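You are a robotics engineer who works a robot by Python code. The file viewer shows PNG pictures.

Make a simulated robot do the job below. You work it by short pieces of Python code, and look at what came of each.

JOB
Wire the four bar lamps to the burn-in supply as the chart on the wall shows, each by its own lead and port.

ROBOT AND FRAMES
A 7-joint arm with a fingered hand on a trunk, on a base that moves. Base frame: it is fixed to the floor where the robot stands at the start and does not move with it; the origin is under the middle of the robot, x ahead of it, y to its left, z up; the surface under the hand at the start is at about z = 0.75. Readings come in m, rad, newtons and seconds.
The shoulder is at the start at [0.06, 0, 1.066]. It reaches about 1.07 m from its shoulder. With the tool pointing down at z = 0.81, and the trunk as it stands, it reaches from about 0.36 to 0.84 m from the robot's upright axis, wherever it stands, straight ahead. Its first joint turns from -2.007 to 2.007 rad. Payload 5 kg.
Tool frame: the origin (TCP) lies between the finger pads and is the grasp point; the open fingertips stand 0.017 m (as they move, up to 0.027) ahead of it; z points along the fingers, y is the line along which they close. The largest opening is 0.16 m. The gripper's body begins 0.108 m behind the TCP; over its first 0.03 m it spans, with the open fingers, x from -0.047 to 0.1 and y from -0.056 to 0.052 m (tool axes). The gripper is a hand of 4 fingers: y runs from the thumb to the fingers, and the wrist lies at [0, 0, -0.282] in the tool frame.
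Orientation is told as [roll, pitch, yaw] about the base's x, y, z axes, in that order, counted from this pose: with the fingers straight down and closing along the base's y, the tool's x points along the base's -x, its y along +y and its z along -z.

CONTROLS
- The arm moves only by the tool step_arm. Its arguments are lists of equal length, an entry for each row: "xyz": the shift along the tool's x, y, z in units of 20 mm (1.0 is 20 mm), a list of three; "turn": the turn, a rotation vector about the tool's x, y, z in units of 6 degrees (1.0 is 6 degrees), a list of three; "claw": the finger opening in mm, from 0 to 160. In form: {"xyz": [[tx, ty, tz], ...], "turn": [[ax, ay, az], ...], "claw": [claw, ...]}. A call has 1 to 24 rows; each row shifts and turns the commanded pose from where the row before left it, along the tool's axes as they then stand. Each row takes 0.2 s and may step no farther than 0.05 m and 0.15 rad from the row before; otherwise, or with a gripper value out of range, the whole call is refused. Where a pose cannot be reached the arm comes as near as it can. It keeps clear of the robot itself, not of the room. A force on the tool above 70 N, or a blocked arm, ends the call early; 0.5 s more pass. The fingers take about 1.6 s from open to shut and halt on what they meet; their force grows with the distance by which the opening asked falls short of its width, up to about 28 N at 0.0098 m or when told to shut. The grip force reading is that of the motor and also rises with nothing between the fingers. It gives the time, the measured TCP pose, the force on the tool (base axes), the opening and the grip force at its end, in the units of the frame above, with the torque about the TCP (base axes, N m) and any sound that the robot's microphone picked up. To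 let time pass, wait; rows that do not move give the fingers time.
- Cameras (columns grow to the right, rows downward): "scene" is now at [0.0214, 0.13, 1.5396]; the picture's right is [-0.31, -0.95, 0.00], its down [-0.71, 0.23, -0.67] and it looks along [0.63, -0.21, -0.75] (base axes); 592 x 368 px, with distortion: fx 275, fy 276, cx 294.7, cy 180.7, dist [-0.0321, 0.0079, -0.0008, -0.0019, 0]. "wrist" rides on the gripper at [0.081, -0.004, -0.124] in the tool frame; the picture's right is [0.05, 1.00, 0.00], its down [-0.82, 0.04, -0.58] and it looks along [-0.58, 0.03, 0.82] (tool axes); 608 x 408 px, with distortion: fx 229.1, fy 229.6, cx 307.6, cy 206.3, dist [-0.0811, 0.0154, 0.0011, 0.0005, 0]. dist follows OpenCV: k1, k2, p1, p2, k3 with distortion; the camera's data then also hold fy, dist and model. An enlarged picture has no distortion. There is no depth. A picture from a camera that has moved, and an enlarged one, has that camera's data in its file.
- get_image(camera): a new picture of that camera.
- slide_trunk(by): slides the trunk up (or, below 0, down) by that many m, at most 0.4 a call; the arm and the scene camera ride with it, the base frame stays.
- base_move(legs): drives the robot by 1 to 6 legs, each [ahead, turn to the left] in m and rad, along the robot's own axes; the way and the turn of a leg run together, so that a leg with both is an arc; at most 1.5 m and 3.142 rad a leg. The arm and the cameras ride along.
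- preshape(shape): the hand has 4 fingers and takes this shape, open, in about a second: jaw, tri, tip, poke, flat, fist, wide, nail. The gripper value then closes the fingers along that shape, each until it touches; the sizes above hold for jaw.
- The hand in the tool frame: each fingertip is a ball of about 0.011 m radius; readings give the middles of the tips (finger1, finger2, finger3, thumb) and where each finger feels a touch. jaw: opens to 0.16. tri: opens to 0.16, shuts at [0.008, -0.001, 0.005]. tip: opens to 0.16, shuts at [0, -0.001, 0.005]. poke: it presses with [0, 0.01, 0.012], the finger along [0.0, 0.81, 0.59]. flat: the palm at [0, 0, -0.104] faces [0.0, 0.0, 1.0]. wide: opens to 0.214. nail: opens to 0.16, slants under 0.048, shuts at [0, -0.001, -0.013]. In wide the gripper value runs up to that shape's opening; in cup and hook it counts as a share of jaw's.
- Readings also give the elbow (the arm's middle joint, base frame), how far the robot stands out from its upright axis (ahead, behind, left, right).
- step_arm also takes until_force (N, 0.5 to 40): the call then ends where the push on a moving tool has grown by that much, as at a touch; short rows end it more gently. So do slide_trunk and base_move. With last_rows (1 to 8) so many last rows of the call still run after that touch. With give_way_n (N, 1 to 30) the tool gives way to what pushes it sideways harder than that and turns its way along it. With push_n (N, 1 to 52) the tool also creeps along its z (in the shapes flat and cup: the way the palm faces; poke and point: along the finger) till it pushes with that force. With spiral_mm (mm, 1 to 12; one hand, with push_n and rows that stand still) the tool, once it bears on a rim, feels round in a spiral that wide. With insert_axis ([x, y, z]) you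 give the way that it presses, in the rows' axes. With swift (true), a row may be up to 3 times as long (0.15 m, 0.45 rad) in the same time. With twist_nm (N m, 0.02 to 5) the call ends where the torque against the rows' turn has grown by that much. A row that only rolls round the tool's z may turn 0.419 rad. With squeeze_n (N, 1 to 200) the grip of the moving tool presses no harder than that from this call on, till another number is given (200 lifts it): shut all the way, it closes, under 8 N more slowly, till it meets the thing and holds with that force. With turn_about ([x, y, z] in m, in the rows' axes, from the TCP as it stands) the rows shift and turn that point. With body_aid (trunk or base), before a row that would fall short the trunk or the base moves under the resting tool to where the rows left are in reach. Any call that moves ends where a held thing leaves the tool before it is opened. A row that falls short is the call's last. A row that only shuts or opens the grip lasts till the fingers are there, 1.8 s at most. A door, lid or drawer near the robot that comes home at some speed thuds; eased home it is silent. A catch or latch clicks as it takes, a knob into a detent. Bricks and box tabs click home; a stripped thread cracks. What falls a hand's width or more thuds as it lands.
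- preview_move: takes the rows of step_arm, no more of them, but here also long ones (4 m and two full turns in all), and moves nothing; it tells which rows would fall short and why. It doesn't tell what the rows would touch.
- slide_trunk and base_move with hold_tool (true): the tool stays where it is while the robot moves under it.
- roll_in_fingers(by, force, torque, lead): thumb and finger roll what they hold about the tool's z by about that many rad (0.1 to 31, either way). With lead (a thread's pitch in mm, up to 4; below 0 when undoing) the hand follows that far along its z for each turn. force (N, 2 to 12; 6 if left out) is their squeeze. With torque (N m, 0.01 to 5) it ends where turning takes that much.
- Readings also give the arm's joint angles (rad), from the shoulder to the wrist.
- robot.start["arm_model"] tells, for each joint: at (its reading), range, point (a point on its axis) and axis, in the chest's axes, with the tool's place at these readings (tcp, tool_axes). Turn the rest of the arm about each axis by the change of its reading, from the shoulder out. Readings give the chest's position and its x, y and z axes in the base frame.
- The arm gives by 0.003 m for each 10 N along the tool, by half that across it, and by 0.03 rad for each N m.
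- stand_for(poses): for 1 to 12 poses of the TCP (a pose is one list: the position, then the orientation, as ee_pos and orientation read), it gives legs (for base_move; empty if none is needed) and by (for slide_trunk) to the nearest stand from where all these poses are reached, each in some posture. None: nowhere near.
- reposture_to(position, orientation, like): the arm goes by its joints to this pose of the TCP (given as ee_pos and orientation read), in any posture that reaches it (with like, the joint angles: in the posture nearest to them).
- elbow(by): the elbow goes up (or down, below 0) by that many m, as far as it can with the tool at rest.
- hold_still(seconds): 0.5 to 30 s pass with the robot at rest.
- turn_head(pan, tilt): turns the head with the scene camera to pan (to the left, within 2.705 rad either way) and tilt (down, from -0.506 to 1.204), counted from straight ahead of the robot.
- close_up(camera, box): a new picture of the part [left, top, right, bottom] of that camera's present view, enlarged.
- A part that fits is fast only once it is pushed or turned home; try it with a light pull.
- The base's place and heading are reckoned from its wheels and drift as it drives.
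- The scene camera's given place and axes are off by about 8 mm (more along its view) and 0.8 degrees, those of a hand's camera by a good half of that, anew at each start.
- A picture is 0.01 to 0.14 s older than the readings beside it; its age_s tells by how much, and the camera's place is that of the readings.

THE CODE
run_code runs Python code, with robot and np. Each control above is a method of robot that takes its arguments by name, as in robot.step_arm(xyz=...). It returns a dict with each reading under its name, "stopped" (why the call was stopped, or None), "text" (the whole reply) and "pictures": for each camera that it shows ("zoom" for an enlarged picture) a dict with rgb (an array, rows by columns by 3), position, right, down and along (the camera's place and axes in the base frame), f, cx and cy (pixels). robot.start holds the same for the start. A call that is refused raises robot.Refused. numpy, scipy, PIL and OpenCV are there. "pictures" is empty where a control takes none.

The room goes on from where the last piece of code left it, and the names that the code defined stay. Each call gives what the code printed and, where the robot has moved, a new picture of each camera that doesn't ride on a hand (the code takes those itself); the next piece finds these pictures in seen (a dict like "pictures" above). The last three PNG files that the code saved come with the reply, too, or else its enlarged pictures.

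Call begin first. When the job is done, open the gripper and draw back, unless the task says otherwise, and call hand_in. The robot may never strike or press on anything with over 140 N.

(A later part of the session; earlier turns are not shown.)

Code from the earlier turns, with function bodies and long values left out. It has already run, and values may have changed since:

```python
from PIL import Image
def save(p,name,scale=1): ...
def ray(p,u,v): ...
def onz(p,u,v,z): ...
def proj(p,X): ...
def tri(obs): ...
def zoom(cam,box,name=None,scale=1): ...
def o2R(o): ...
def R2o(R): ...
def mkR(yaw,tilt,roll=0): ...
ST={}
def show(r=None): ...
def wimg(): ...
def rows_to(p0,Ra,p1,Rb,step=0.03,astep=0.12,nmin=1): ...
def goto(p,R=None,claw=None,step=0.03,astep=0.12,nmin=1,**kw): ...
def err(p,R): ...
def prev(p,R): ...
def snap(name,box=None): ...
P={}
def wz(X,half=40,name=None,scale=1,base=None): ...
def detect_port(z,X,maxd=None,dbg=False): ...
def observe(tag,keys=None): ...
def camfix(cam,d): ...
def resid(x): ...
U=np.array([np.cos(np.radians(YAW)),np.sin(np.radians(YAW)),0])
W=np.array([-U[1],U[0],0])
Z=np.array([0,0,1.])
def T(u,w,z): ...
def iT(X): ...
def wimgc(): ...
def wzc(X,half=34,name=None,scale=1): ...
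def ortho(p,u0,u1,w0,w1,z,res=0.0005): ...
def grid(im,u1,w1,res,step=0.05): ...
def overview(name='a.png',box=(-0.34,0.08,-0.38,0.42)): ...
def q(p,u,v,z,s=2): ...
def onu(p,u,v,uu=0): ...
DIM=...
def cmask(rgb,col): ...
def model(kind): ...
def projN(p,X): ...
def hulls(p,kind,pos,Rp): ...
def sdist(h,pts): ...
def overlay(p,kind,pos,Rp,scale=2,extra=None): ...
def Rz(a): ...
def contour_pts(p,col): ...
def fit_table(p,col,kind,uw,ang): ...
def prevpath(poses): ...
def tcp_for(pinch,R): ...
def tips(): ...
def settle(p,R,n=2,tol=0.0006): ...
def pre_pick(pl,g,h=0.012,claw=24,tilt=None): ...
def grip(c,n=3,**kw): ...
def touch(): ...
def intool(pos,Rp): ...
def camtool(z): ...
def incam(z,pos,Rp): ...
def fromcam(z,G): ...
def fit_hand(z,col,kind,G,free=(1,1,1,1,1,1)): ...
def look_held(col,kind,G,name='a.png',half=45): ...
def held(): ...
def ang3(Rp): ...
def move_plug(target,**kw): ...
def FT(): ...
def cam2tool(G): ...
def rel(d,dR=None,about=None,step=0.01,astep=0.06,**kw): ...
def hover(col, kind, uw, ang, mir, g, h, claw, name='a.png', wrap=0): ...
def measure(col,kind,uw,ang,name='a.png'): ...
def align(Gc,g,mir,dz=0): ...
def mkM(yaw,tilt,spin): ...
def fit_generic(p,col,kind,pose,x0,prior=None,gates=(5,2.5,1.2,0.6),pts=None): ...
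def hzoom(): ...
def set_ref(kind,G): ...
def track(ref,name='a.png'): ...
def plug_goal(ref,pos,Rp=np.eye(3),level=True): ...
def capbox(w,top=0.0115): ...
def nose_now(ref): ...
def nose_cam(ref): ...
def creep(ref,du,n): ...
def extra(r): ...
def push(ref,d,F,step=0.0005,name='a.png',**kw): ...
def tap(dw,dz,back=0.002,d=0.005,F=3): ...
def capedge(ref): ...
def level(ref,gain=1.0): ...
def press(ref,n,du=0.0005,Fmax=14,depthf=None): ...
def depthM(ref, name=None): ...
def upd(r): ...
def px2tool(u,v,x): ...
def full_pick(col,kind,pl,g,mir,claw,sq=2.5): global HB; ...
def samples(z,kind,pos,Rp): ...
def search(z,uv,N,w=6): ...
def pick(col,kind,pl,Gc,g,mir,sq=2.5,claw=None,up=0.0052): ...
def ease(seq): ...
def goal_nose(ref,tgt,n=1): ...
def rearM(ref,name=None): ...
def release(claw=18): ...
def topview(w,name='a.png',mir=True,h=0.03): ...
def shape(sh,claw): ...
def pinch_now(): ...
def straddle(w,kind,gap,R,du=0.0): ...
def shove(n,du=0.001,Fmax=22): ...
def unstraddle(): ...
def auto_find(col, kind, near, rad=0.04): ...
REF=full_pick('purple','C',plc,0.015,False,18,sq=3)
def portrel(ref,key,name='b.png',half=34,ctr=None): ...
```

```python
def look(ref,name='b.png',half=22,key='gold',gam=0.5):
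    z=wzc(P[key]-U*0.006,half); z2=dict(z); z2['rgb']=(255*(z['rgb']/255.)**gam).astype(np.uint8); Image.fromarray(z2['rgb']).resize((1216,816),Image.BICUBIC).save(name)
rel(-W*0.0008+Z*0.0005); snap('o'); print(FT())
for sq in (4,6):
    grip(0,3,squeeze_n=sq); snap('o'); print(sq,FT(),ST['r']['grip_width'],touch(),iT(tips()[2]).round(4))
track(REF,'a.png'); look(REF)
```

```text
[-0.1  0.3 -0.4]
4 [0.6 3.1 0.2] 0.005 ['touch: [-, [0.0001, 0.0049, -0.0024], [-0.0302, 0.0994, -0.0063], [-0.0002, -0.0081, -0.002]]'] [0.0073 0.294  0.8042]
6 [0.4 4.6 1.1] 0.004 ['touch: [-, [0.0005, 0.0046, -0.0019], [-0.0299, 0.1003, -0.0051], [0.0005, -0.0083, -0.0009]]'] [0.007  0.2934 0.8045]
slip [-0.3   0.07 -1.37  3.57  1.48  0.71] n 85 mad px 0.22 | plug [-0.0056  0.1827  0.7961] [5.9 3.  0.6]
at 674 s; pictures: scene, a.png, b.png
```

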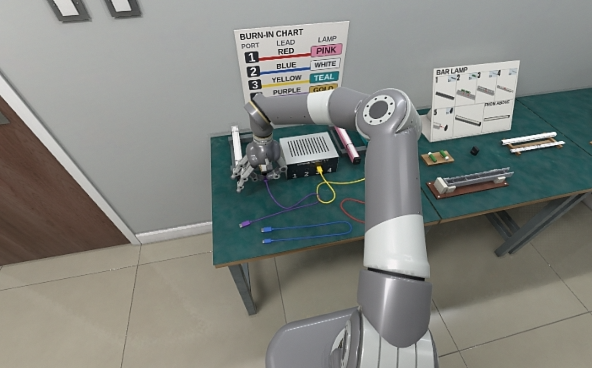

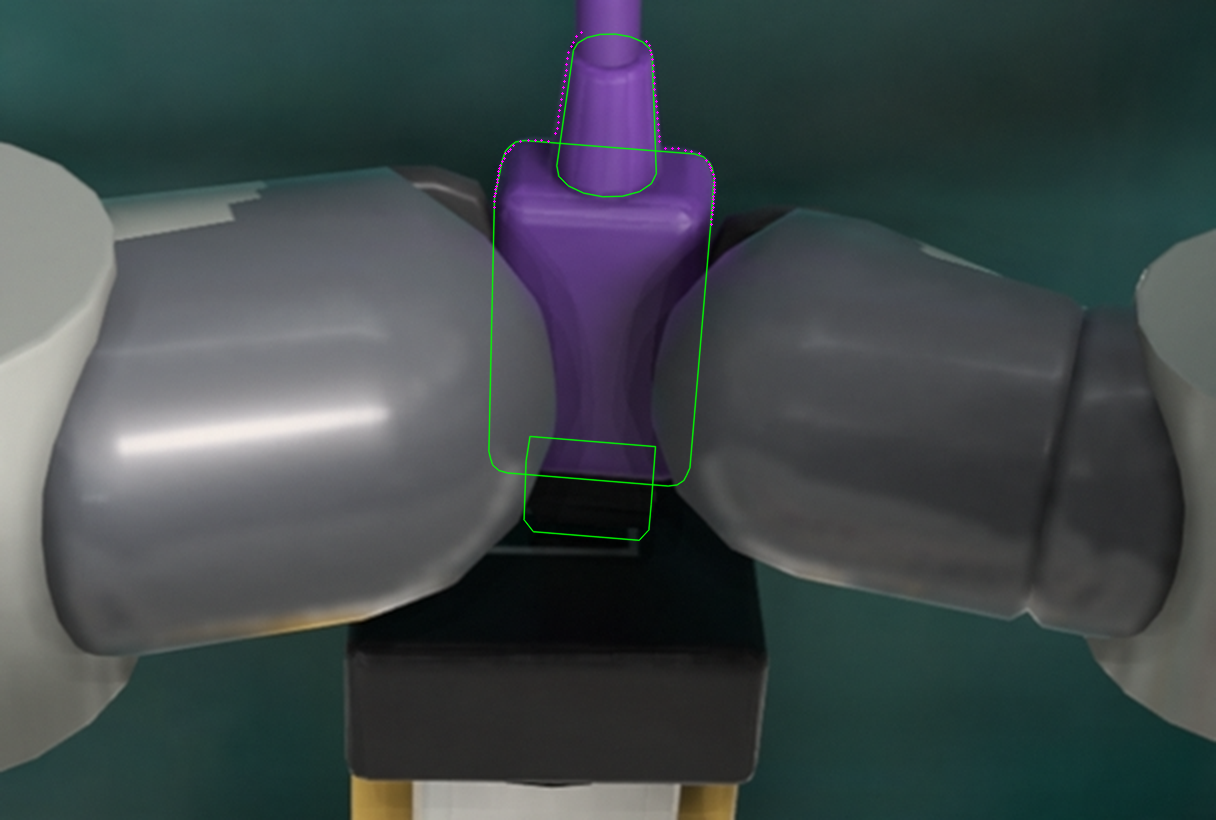

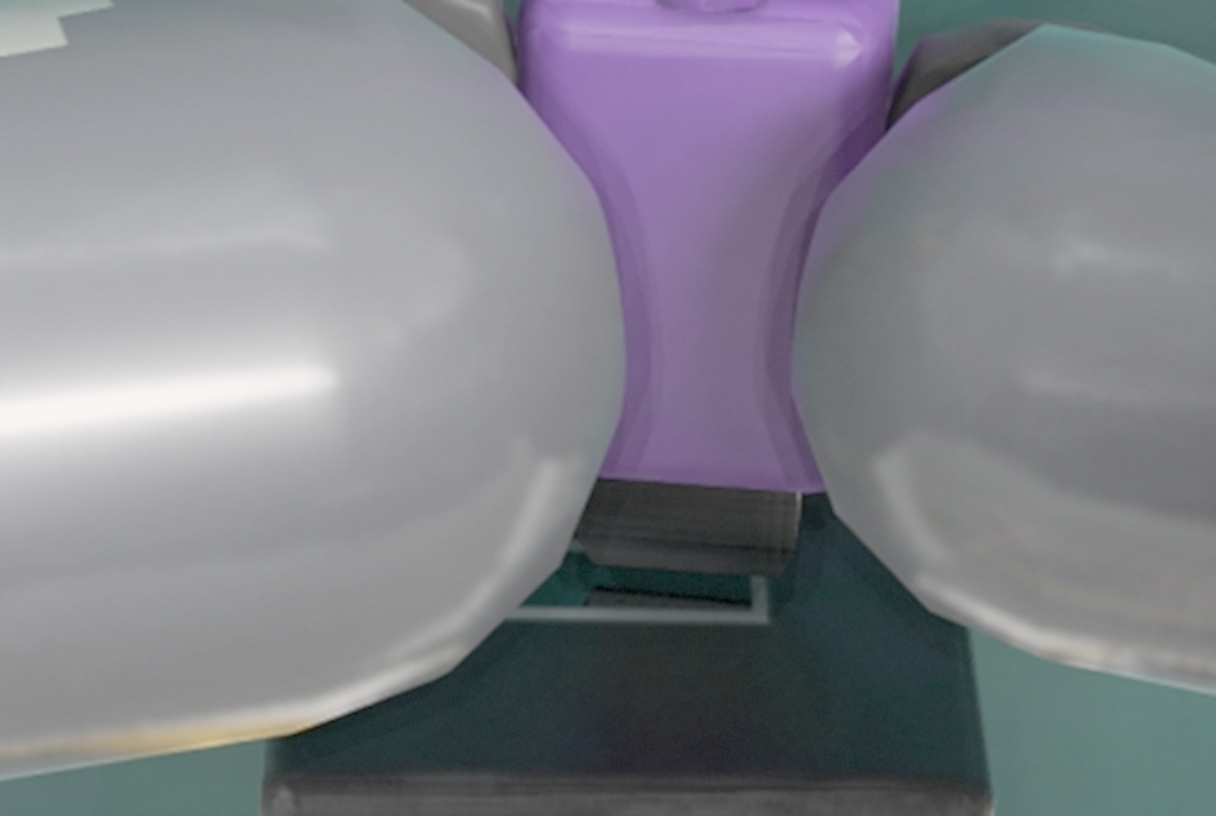

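```python
rel(-U*0.002); 
for sq in (9,14,22):
    grip(0,3,squeeze_n=sq); snap('o'); print(sq,FT(),ST['r']['grip_width'],touch(),iT(tips()[2]).round(4))
track(REF,'a.png'); look(REF); print(DIM); portrel(REF,'gold','c.png')
```

```text
9 [1.7 4.6 1.9] 0.004 ['touch: [-, [0.0005, 0.0051, -0.0022], [-0.0293, 0.1002, -0.005], [-0.0001, -0.0085, -0.0007]]'] [0.0074 0.2935 0.8063]
14 [1.4 4.2 1.9] 0.0017 ['touch: [-, [0.0012, 0.0051, -0.0021], [-0.0301, 0.0997, -0.0051], [-0.0001, -0.0082, -0.0005]]'] [0.0074 0.2935 0.8063]
22 [0.8 3.8 1.3] 0.0013 ['touch: [-, [-0.0002, 0.0044, -0.0006], [-0.03, 0.1006, -0.0047], [0.0, -0.0078, -0.0012]]'] [0.0074 0.2935 0.8063]
slip [-0.2   0.45 -2.25 -0.14  2.11  0.28] n 86 mad px 0.23 | plug [-0.007   0.181   0.7928] [ 2.2  3.6 -0. ]
{'A': {'L': 0.026, 'W': 0.016, 'H': 0.008, 'nl': 0.009, 'nw': 0.012, 'nh': 0.0045}, 'C': {'L': 0.022, 'W': 0.013, 'H': 0.007, 'nl': 0.0065, 'nw': 0.0083, 'nh': 0.0026}}
no port; nose [-5.000e-04  1.810e-01  7.924e-01]
at 678 s; pictures: scene, a.png, b.png, c.png
```

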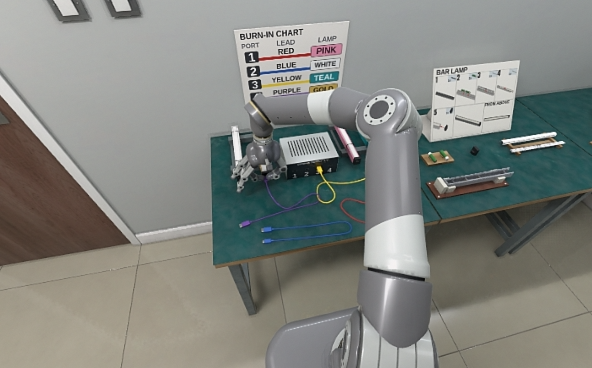

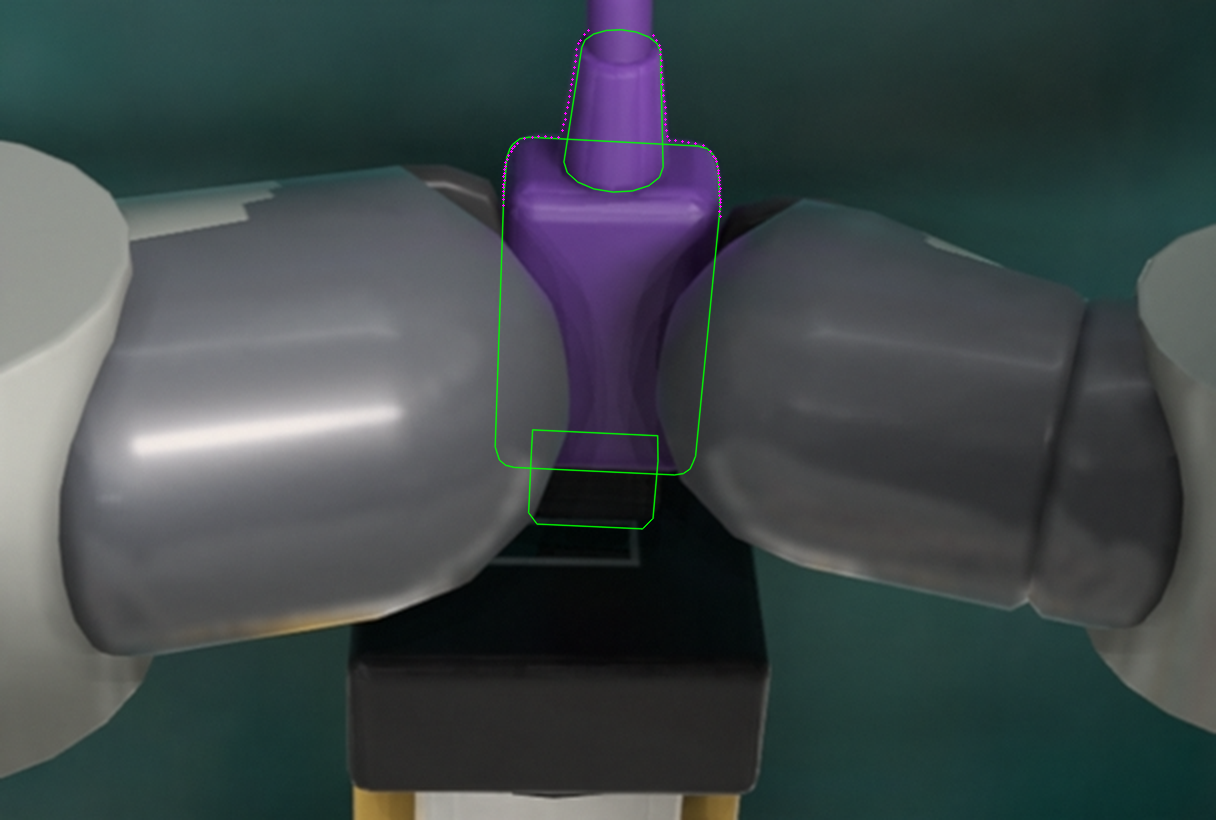

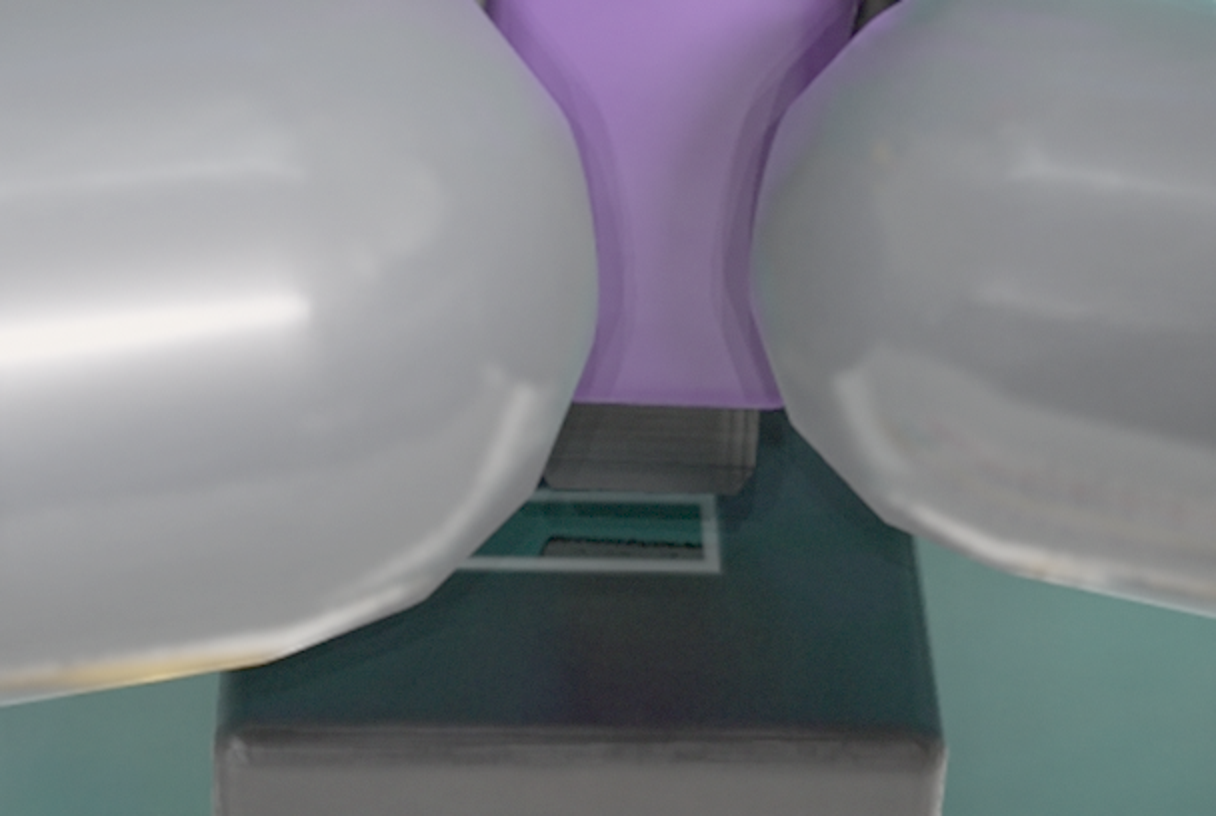

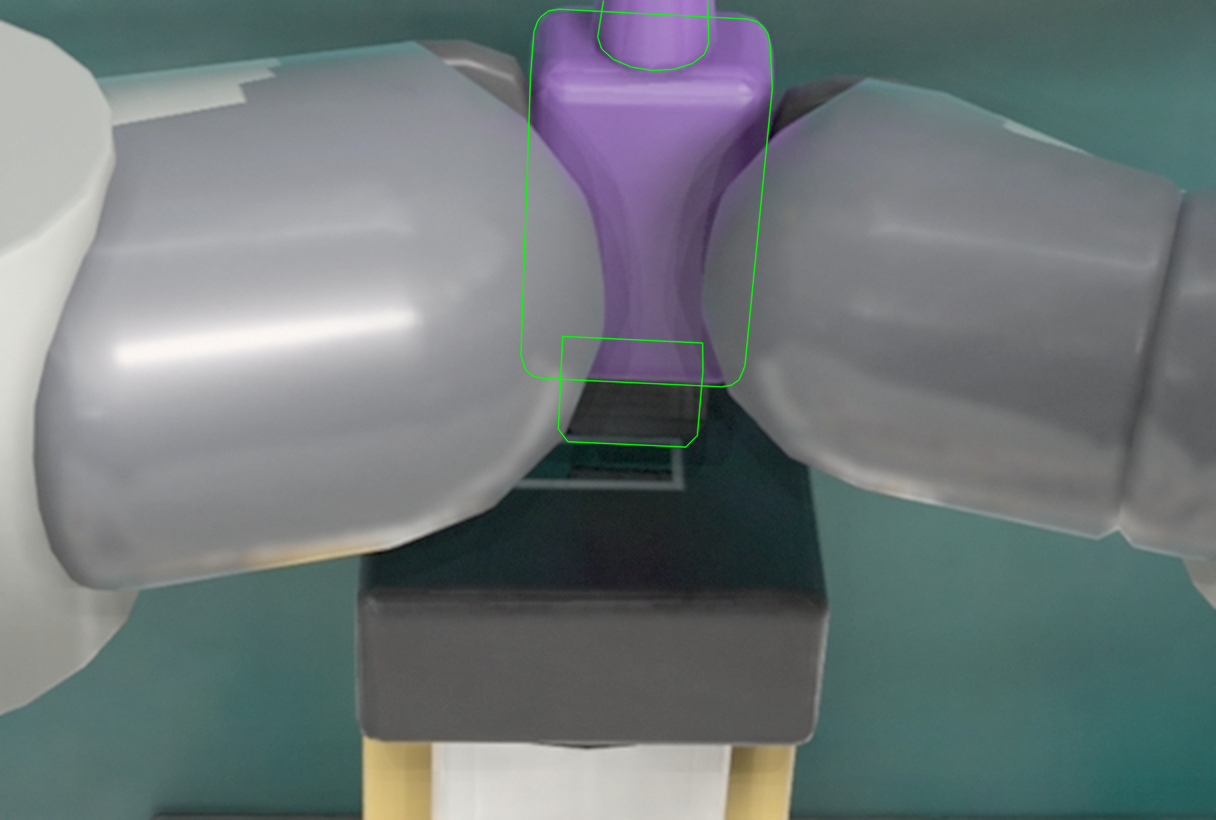

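```python
rel(-U*0.001); level(REF,0.8); rel(-W*0.003+Z*0.0018); snap('o'); print(FT(),touch()); track(REF,'a.png'); look(REF); print(nose_now(REF),nose_cam(REF))
```

```text
[1.2 6.6 0.5] ['touch: [-, [-0.0003, 0.0057, -0.0009], [-0.0298, 0.1011, -0.0059], [0.0003, -0.0077, -0.001]]']
slip [-0.08  0.44 -2.41 -0.24  1.43  0.21] n 86 mad px 0.14 | plug [-0.0072  0.1808  0.7954] [0.4 0.1 0.2]
[-0.00109986  0.1807963   0.79539208] [-6.70345699e-04  1.80847205e-01  7.95404640e-01]
at 681 s; pictures: scene, a.png, b.png
```

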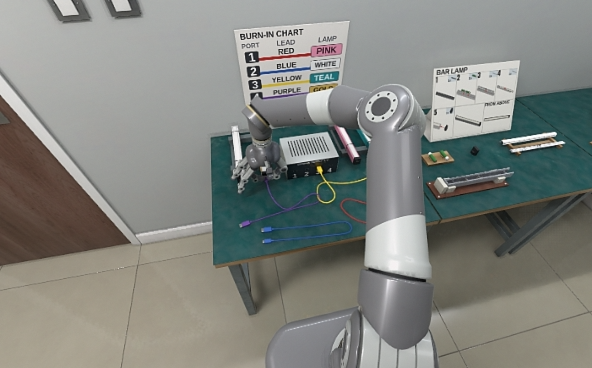

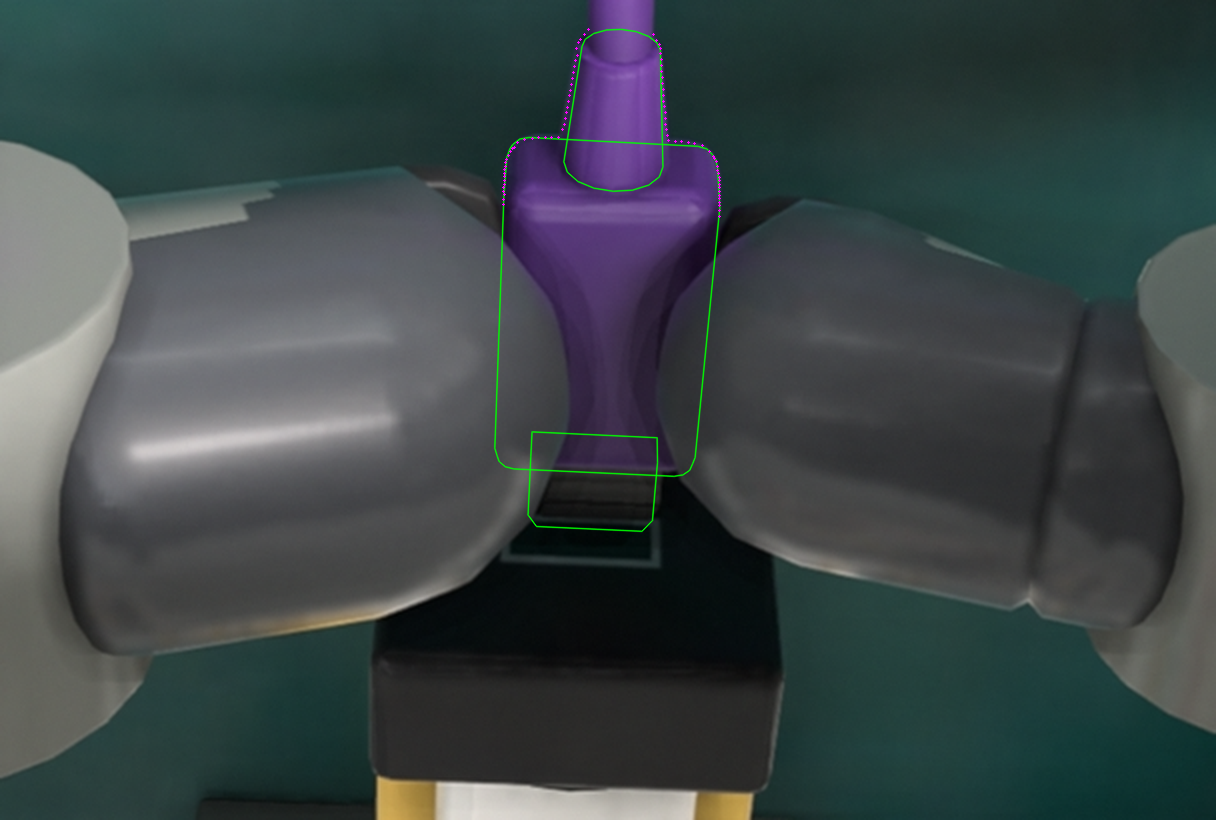

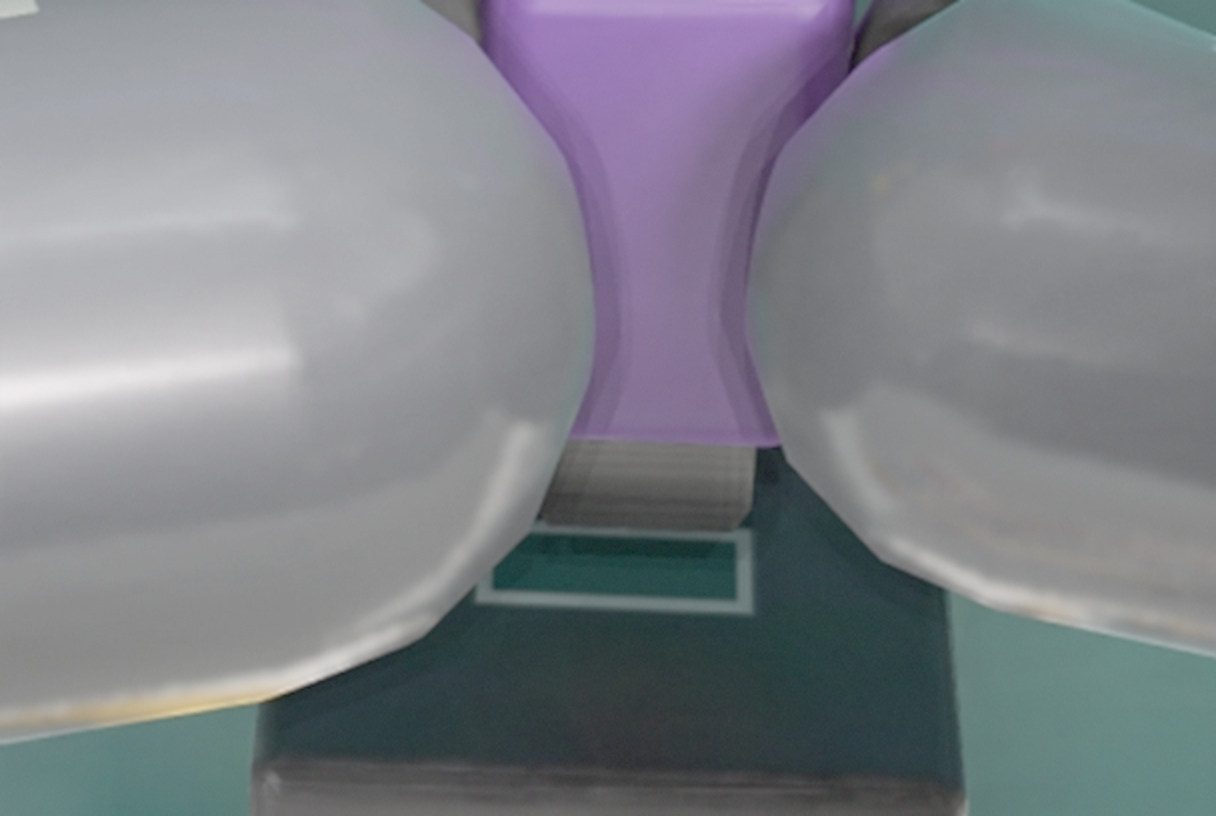

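```python
rel(-W*0.0016+U*0.001); snap('o'); print(FT(),touch()); look(REF,'a.png'); print(nose_now(REF),nose_cam(REF))
```

```text
[ 0.3  6.6 -0.2] ['touch: [-, [-0.0001, 0.0053, -0.001], [-0.0307, 0.1027, -0.0052], [0.0001, -0.0081, -0.0012]]']
[-1.29374379e-04  1.78479776e-01  7.97666438e-01] [-2.97592342e-04  1.77545477e-01  7.96659548e-01]
at 682 s; pictures: scene, a.png
```

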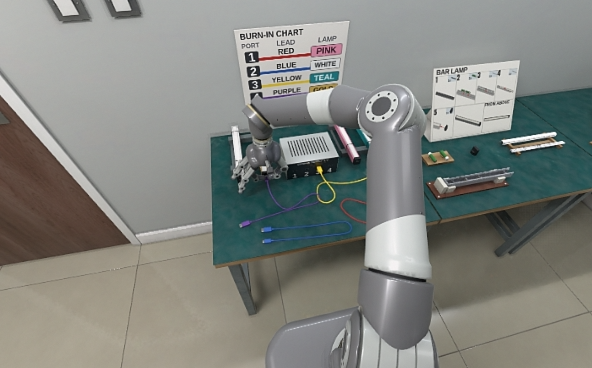

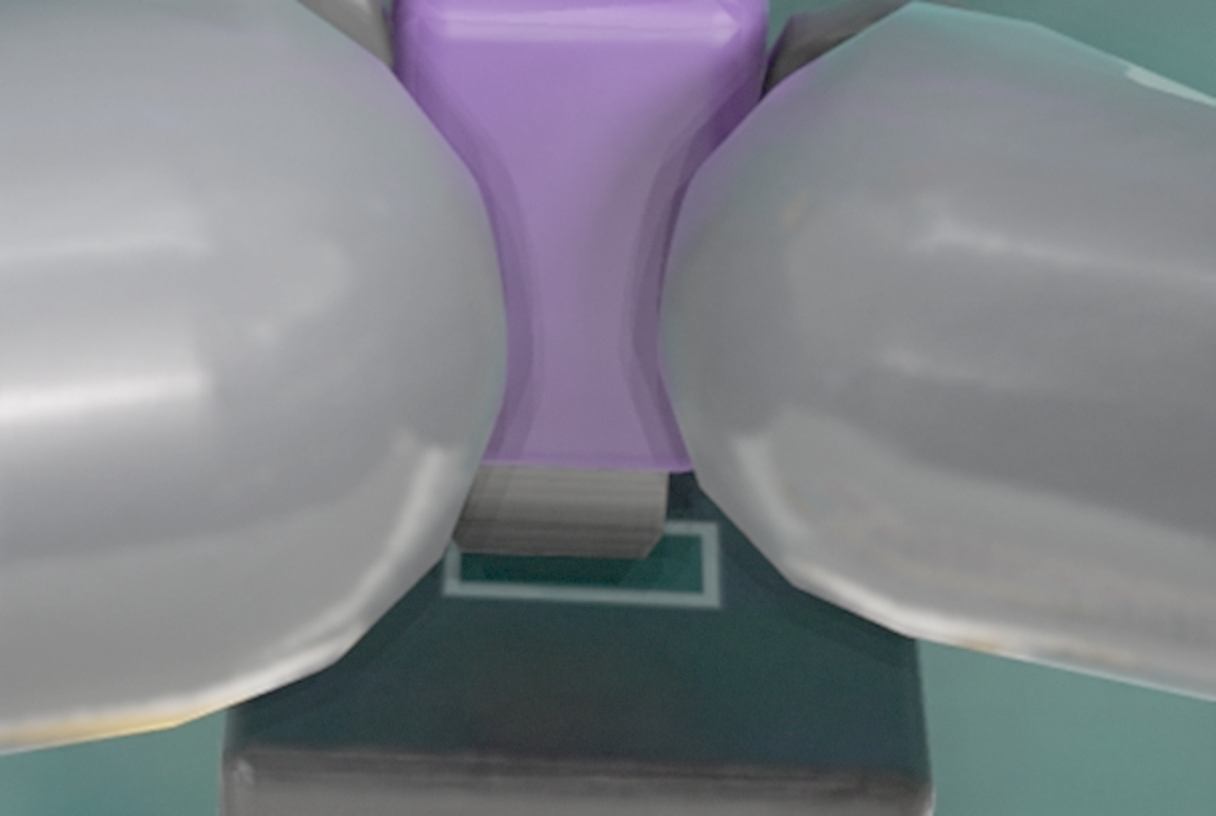

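```python
rel(W*0.0007-Z*0.0010+U*0.0003); snap('o'); print(FT(),touch()); look(REF,'a.png'); print(nose_now(REF),nose_cam(REF))
```

```text
[-1.1  4.8  2. ] ['touch: [-, [0.0004, 0.0054, -0.0009], [-0.0299, 0.1028, -0.006], [-0.0002, -0.0074, -0.0015]]']
[-0.0010937   0.17909887  0.79628263] [3.36745837e-04 1.77375743e-01 7.95921536e-01]
at 683 s; pictures: scene, a.png
```

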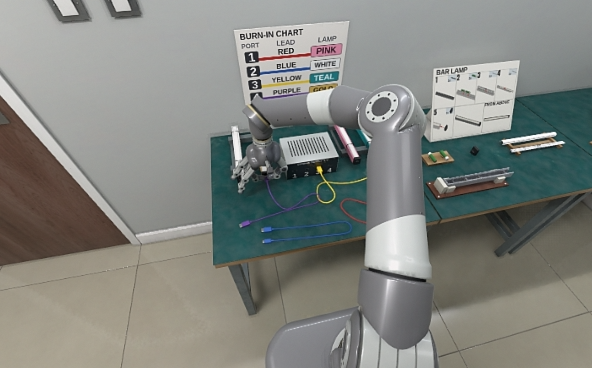

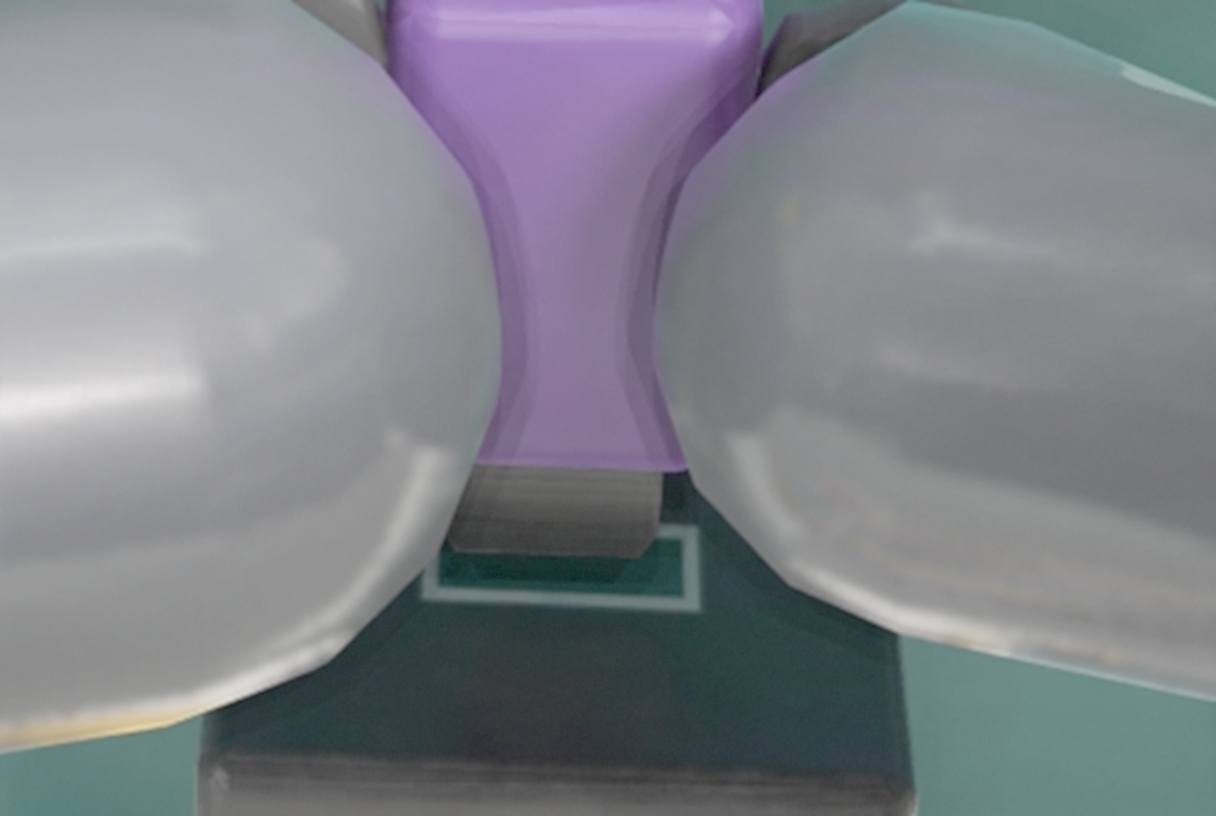

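```python
rel(W*0.0002-Z*0.0006+U*0.0005); snap('o'); print(FT(),(nose_now(REF)*1000).round(1)); look(REF,'a.png')
for i in range(4):
    rel(U*0.0006); snap('o'); F=FT(); print(F,(nose_now(REF)*1000).round(1))
    if i==1: look(REF,'b.png')
    if F[0]<-6: break
look(REF,'c.png'); track(REF,None)
```

```text
[-1.3  3.9  2.8] [-1.000e-01  1.800e+02  7.949e+02]
[-1.9  3.8  2.6] [  1.  179.3 795.7]
[-2.1  3.8  2.6] [  1.  179.3 795.7]
[-1.6  3.8  3.1] [  0.9 179.4 795.2]
[-3.1  4.   2.1] [2.000e-01 1.790e+02 7.945e+02]
slip [-0.22  0.4  -2.31 -0.19  2.51  0.22] n 86 mad px 0.02 | plug [-0.0049  0.1792  0.7942] [0.7 1.1 0.8]
at 687 s; pictures: scene, a.png, b.png, c.png
```

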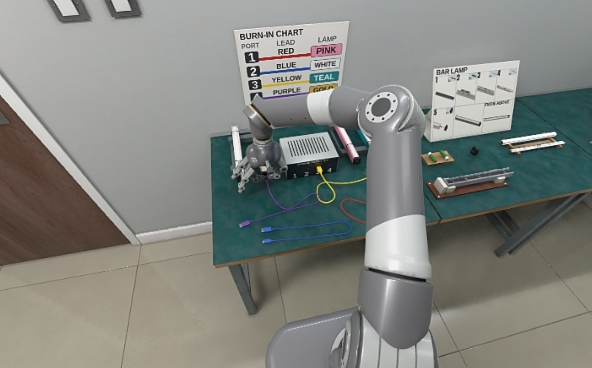

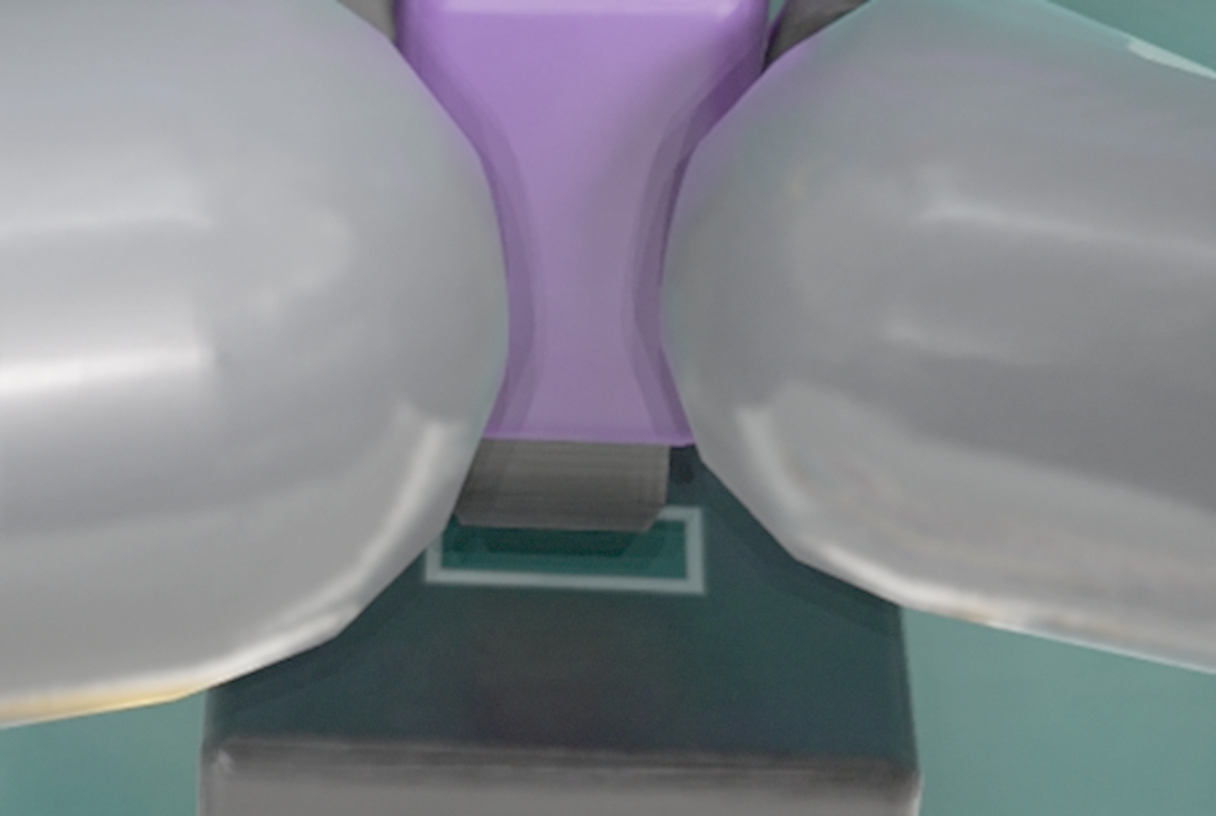

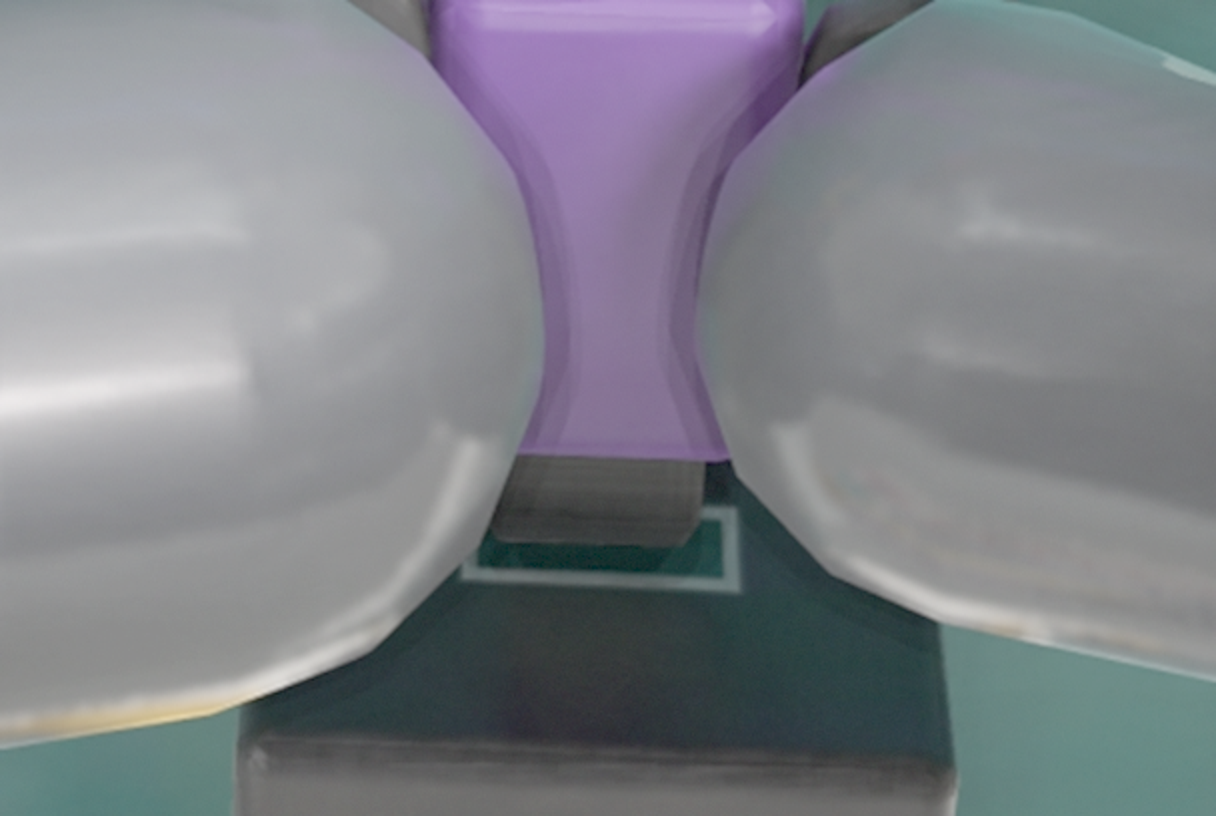

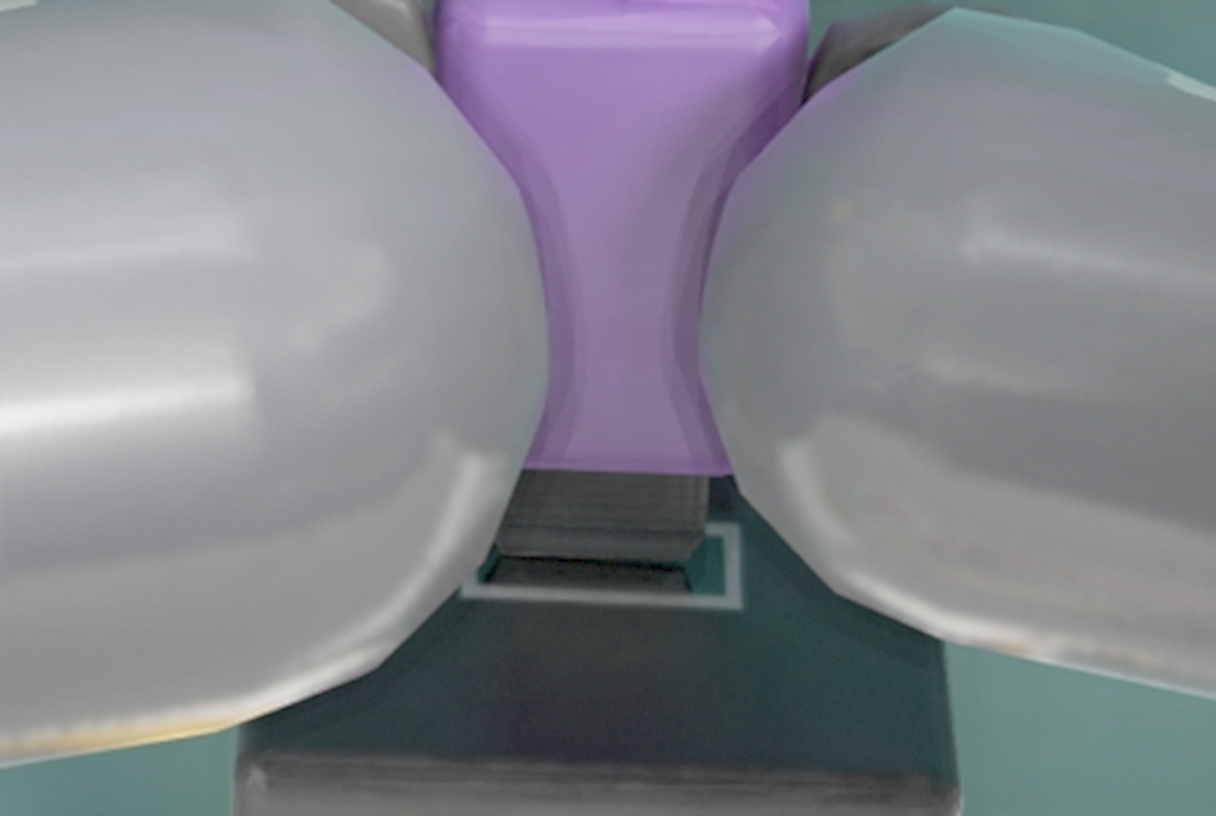

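```python
rel(Z*0.0008); snap('o'); print(FT(),(nose_now(REF)*1000).round(1)); look(REF,'a.png')
for i in range(5):
    rel(U*0.0007); snap('o'); F=FT(); print(F,(nose_now(REF)*1000).round(1))
    if i==1: look(REF,'b.png')
    if F[0]<-8: break
look(REF,'c.png'); track(REF,None)
```

```text
[-2.   3.9  0.7] [-1.000e-01  1.789e+02  7.943e+02]
[-2.8  4.   0.5] [ -0.  178.9 794.4]
[-3.8  3.9  0.5] [  1.8 178.8 793.5]
[-4.4  3.8  0.7] [  2.3 178.8 793.5]
[-4.9  3.9  0.7] [  2.7 179.6 794.9]
[-6.5  4.1  0.6] [  3.6 179.5 794.9]
slip [-0.22  0.37 -2.42  0.23  2.76  0.27] n 86 mad px 0.22 | plug [-0.0032  0.1795  0.7946] [1.  1.6 0.8]
at 693 s; pictures: scene, a.png, b.png, c.png
```

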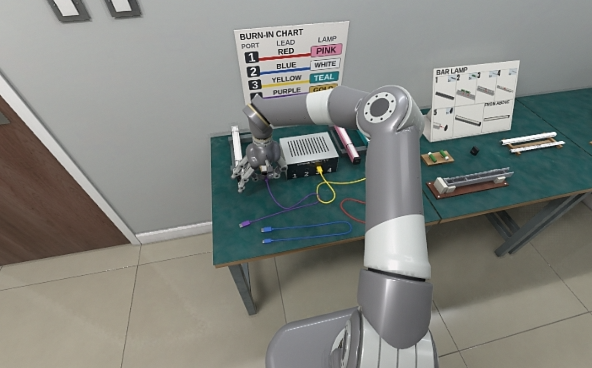

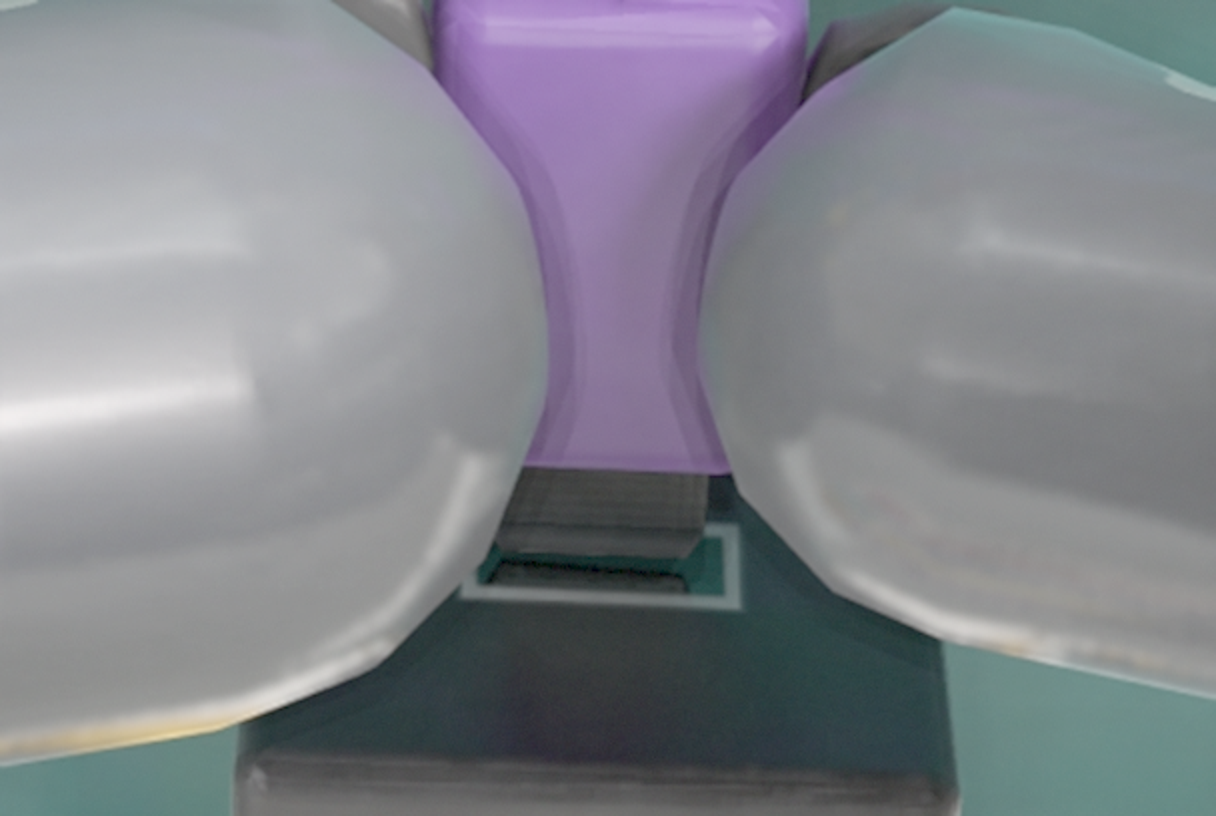

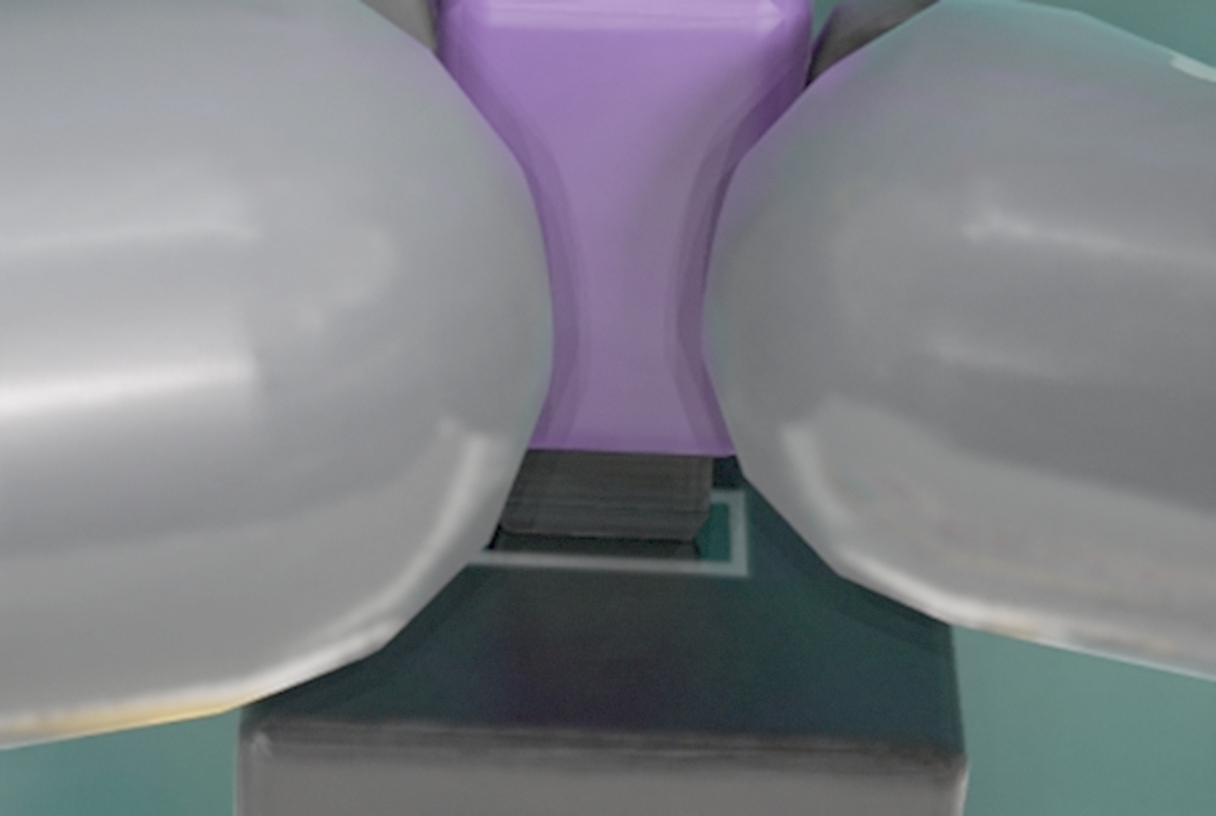

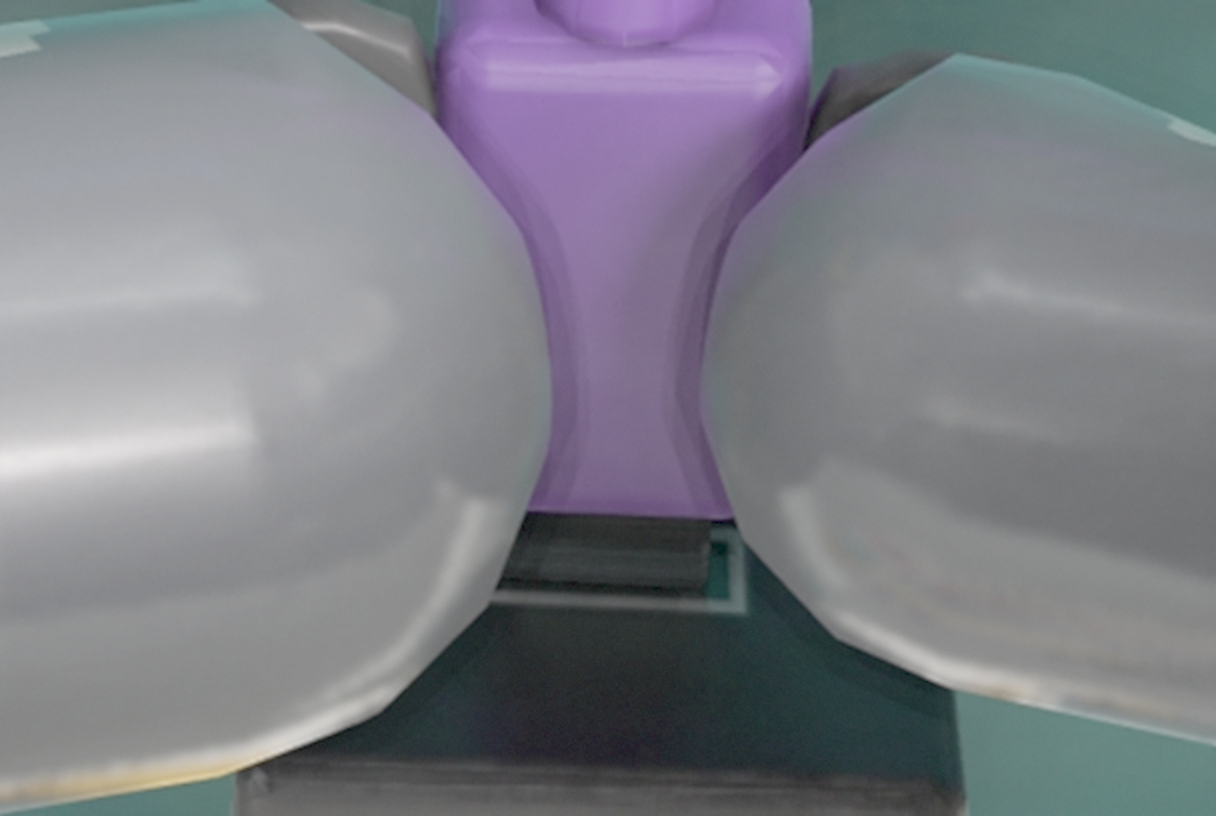

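```python
for i in range(10):
    rel(U*0.0007); snap('o'); F=FT(); print(F,(nose_now(REF)*1000).round(1))
    if i%2==1: track(REF,None)
    if i==3: look(REF,'b.png')
    if F[0]<-12.5 or REF['x'][0]<-1.5: break
look(REF,'c.png'); track(REF,'a.png')
```

```text
[-7.9  3.8  2.2] [  3.8 179.5 794.6]
[-7.7  3.6  2.5] [  3.8 179.5 794.6]
slip [-0.2   0.38 -2.43  0.31  2.23  0.29] n 86 mad px 0.24 | plug [-0.0028  0.1795  0.7947] [1.1 1.  0.8]
[-9.1  4.1  3. ] [  4.8 179.2 793.6]
[-9.   3.9  2.6] [  4.9 179.2 793.6]
slip [-0.36  0.37 -2.21  0.29  2.59  0.3 ] n 86 mad px 0.03 | plug [-0.0025  0.1779  0.7935] [1.2 1.3 0.8]
[-9.9  3.7  2.7] [  5.1 179.3 793.7]
[-11.2   2.8   2.5] [  5.6 180.7 793.2]
slip [-0.32  0.34 -2.32  0.37  2.55  0.23] n 86 mad px 0.22 | plug [-0.0015  0.1792  0.7933] [1.2 1.4 0.6]
[-11.1   4.    0.7] [  5.7 180.5 793.3]
[-6.   5.2  2.4] [  9.2 178.6 793.7]
slip [ -3.12   0.42   2.28   2.42 -26.17   0.19] n 75 mad px 0.51 | plug [-0.0036  0.1793  0.8065] [  3.5 -27.5  -0.2]
slip [-2.96  0.45  0.09  1.08 -9.81  0.1 ] n 73 mad px 0.22 | plug [-0.0018  0.1796  0.8   ] [  1.9 -11.2   0.4]
at 701 s; pictures: scene, b.png, c.png, a.png
```

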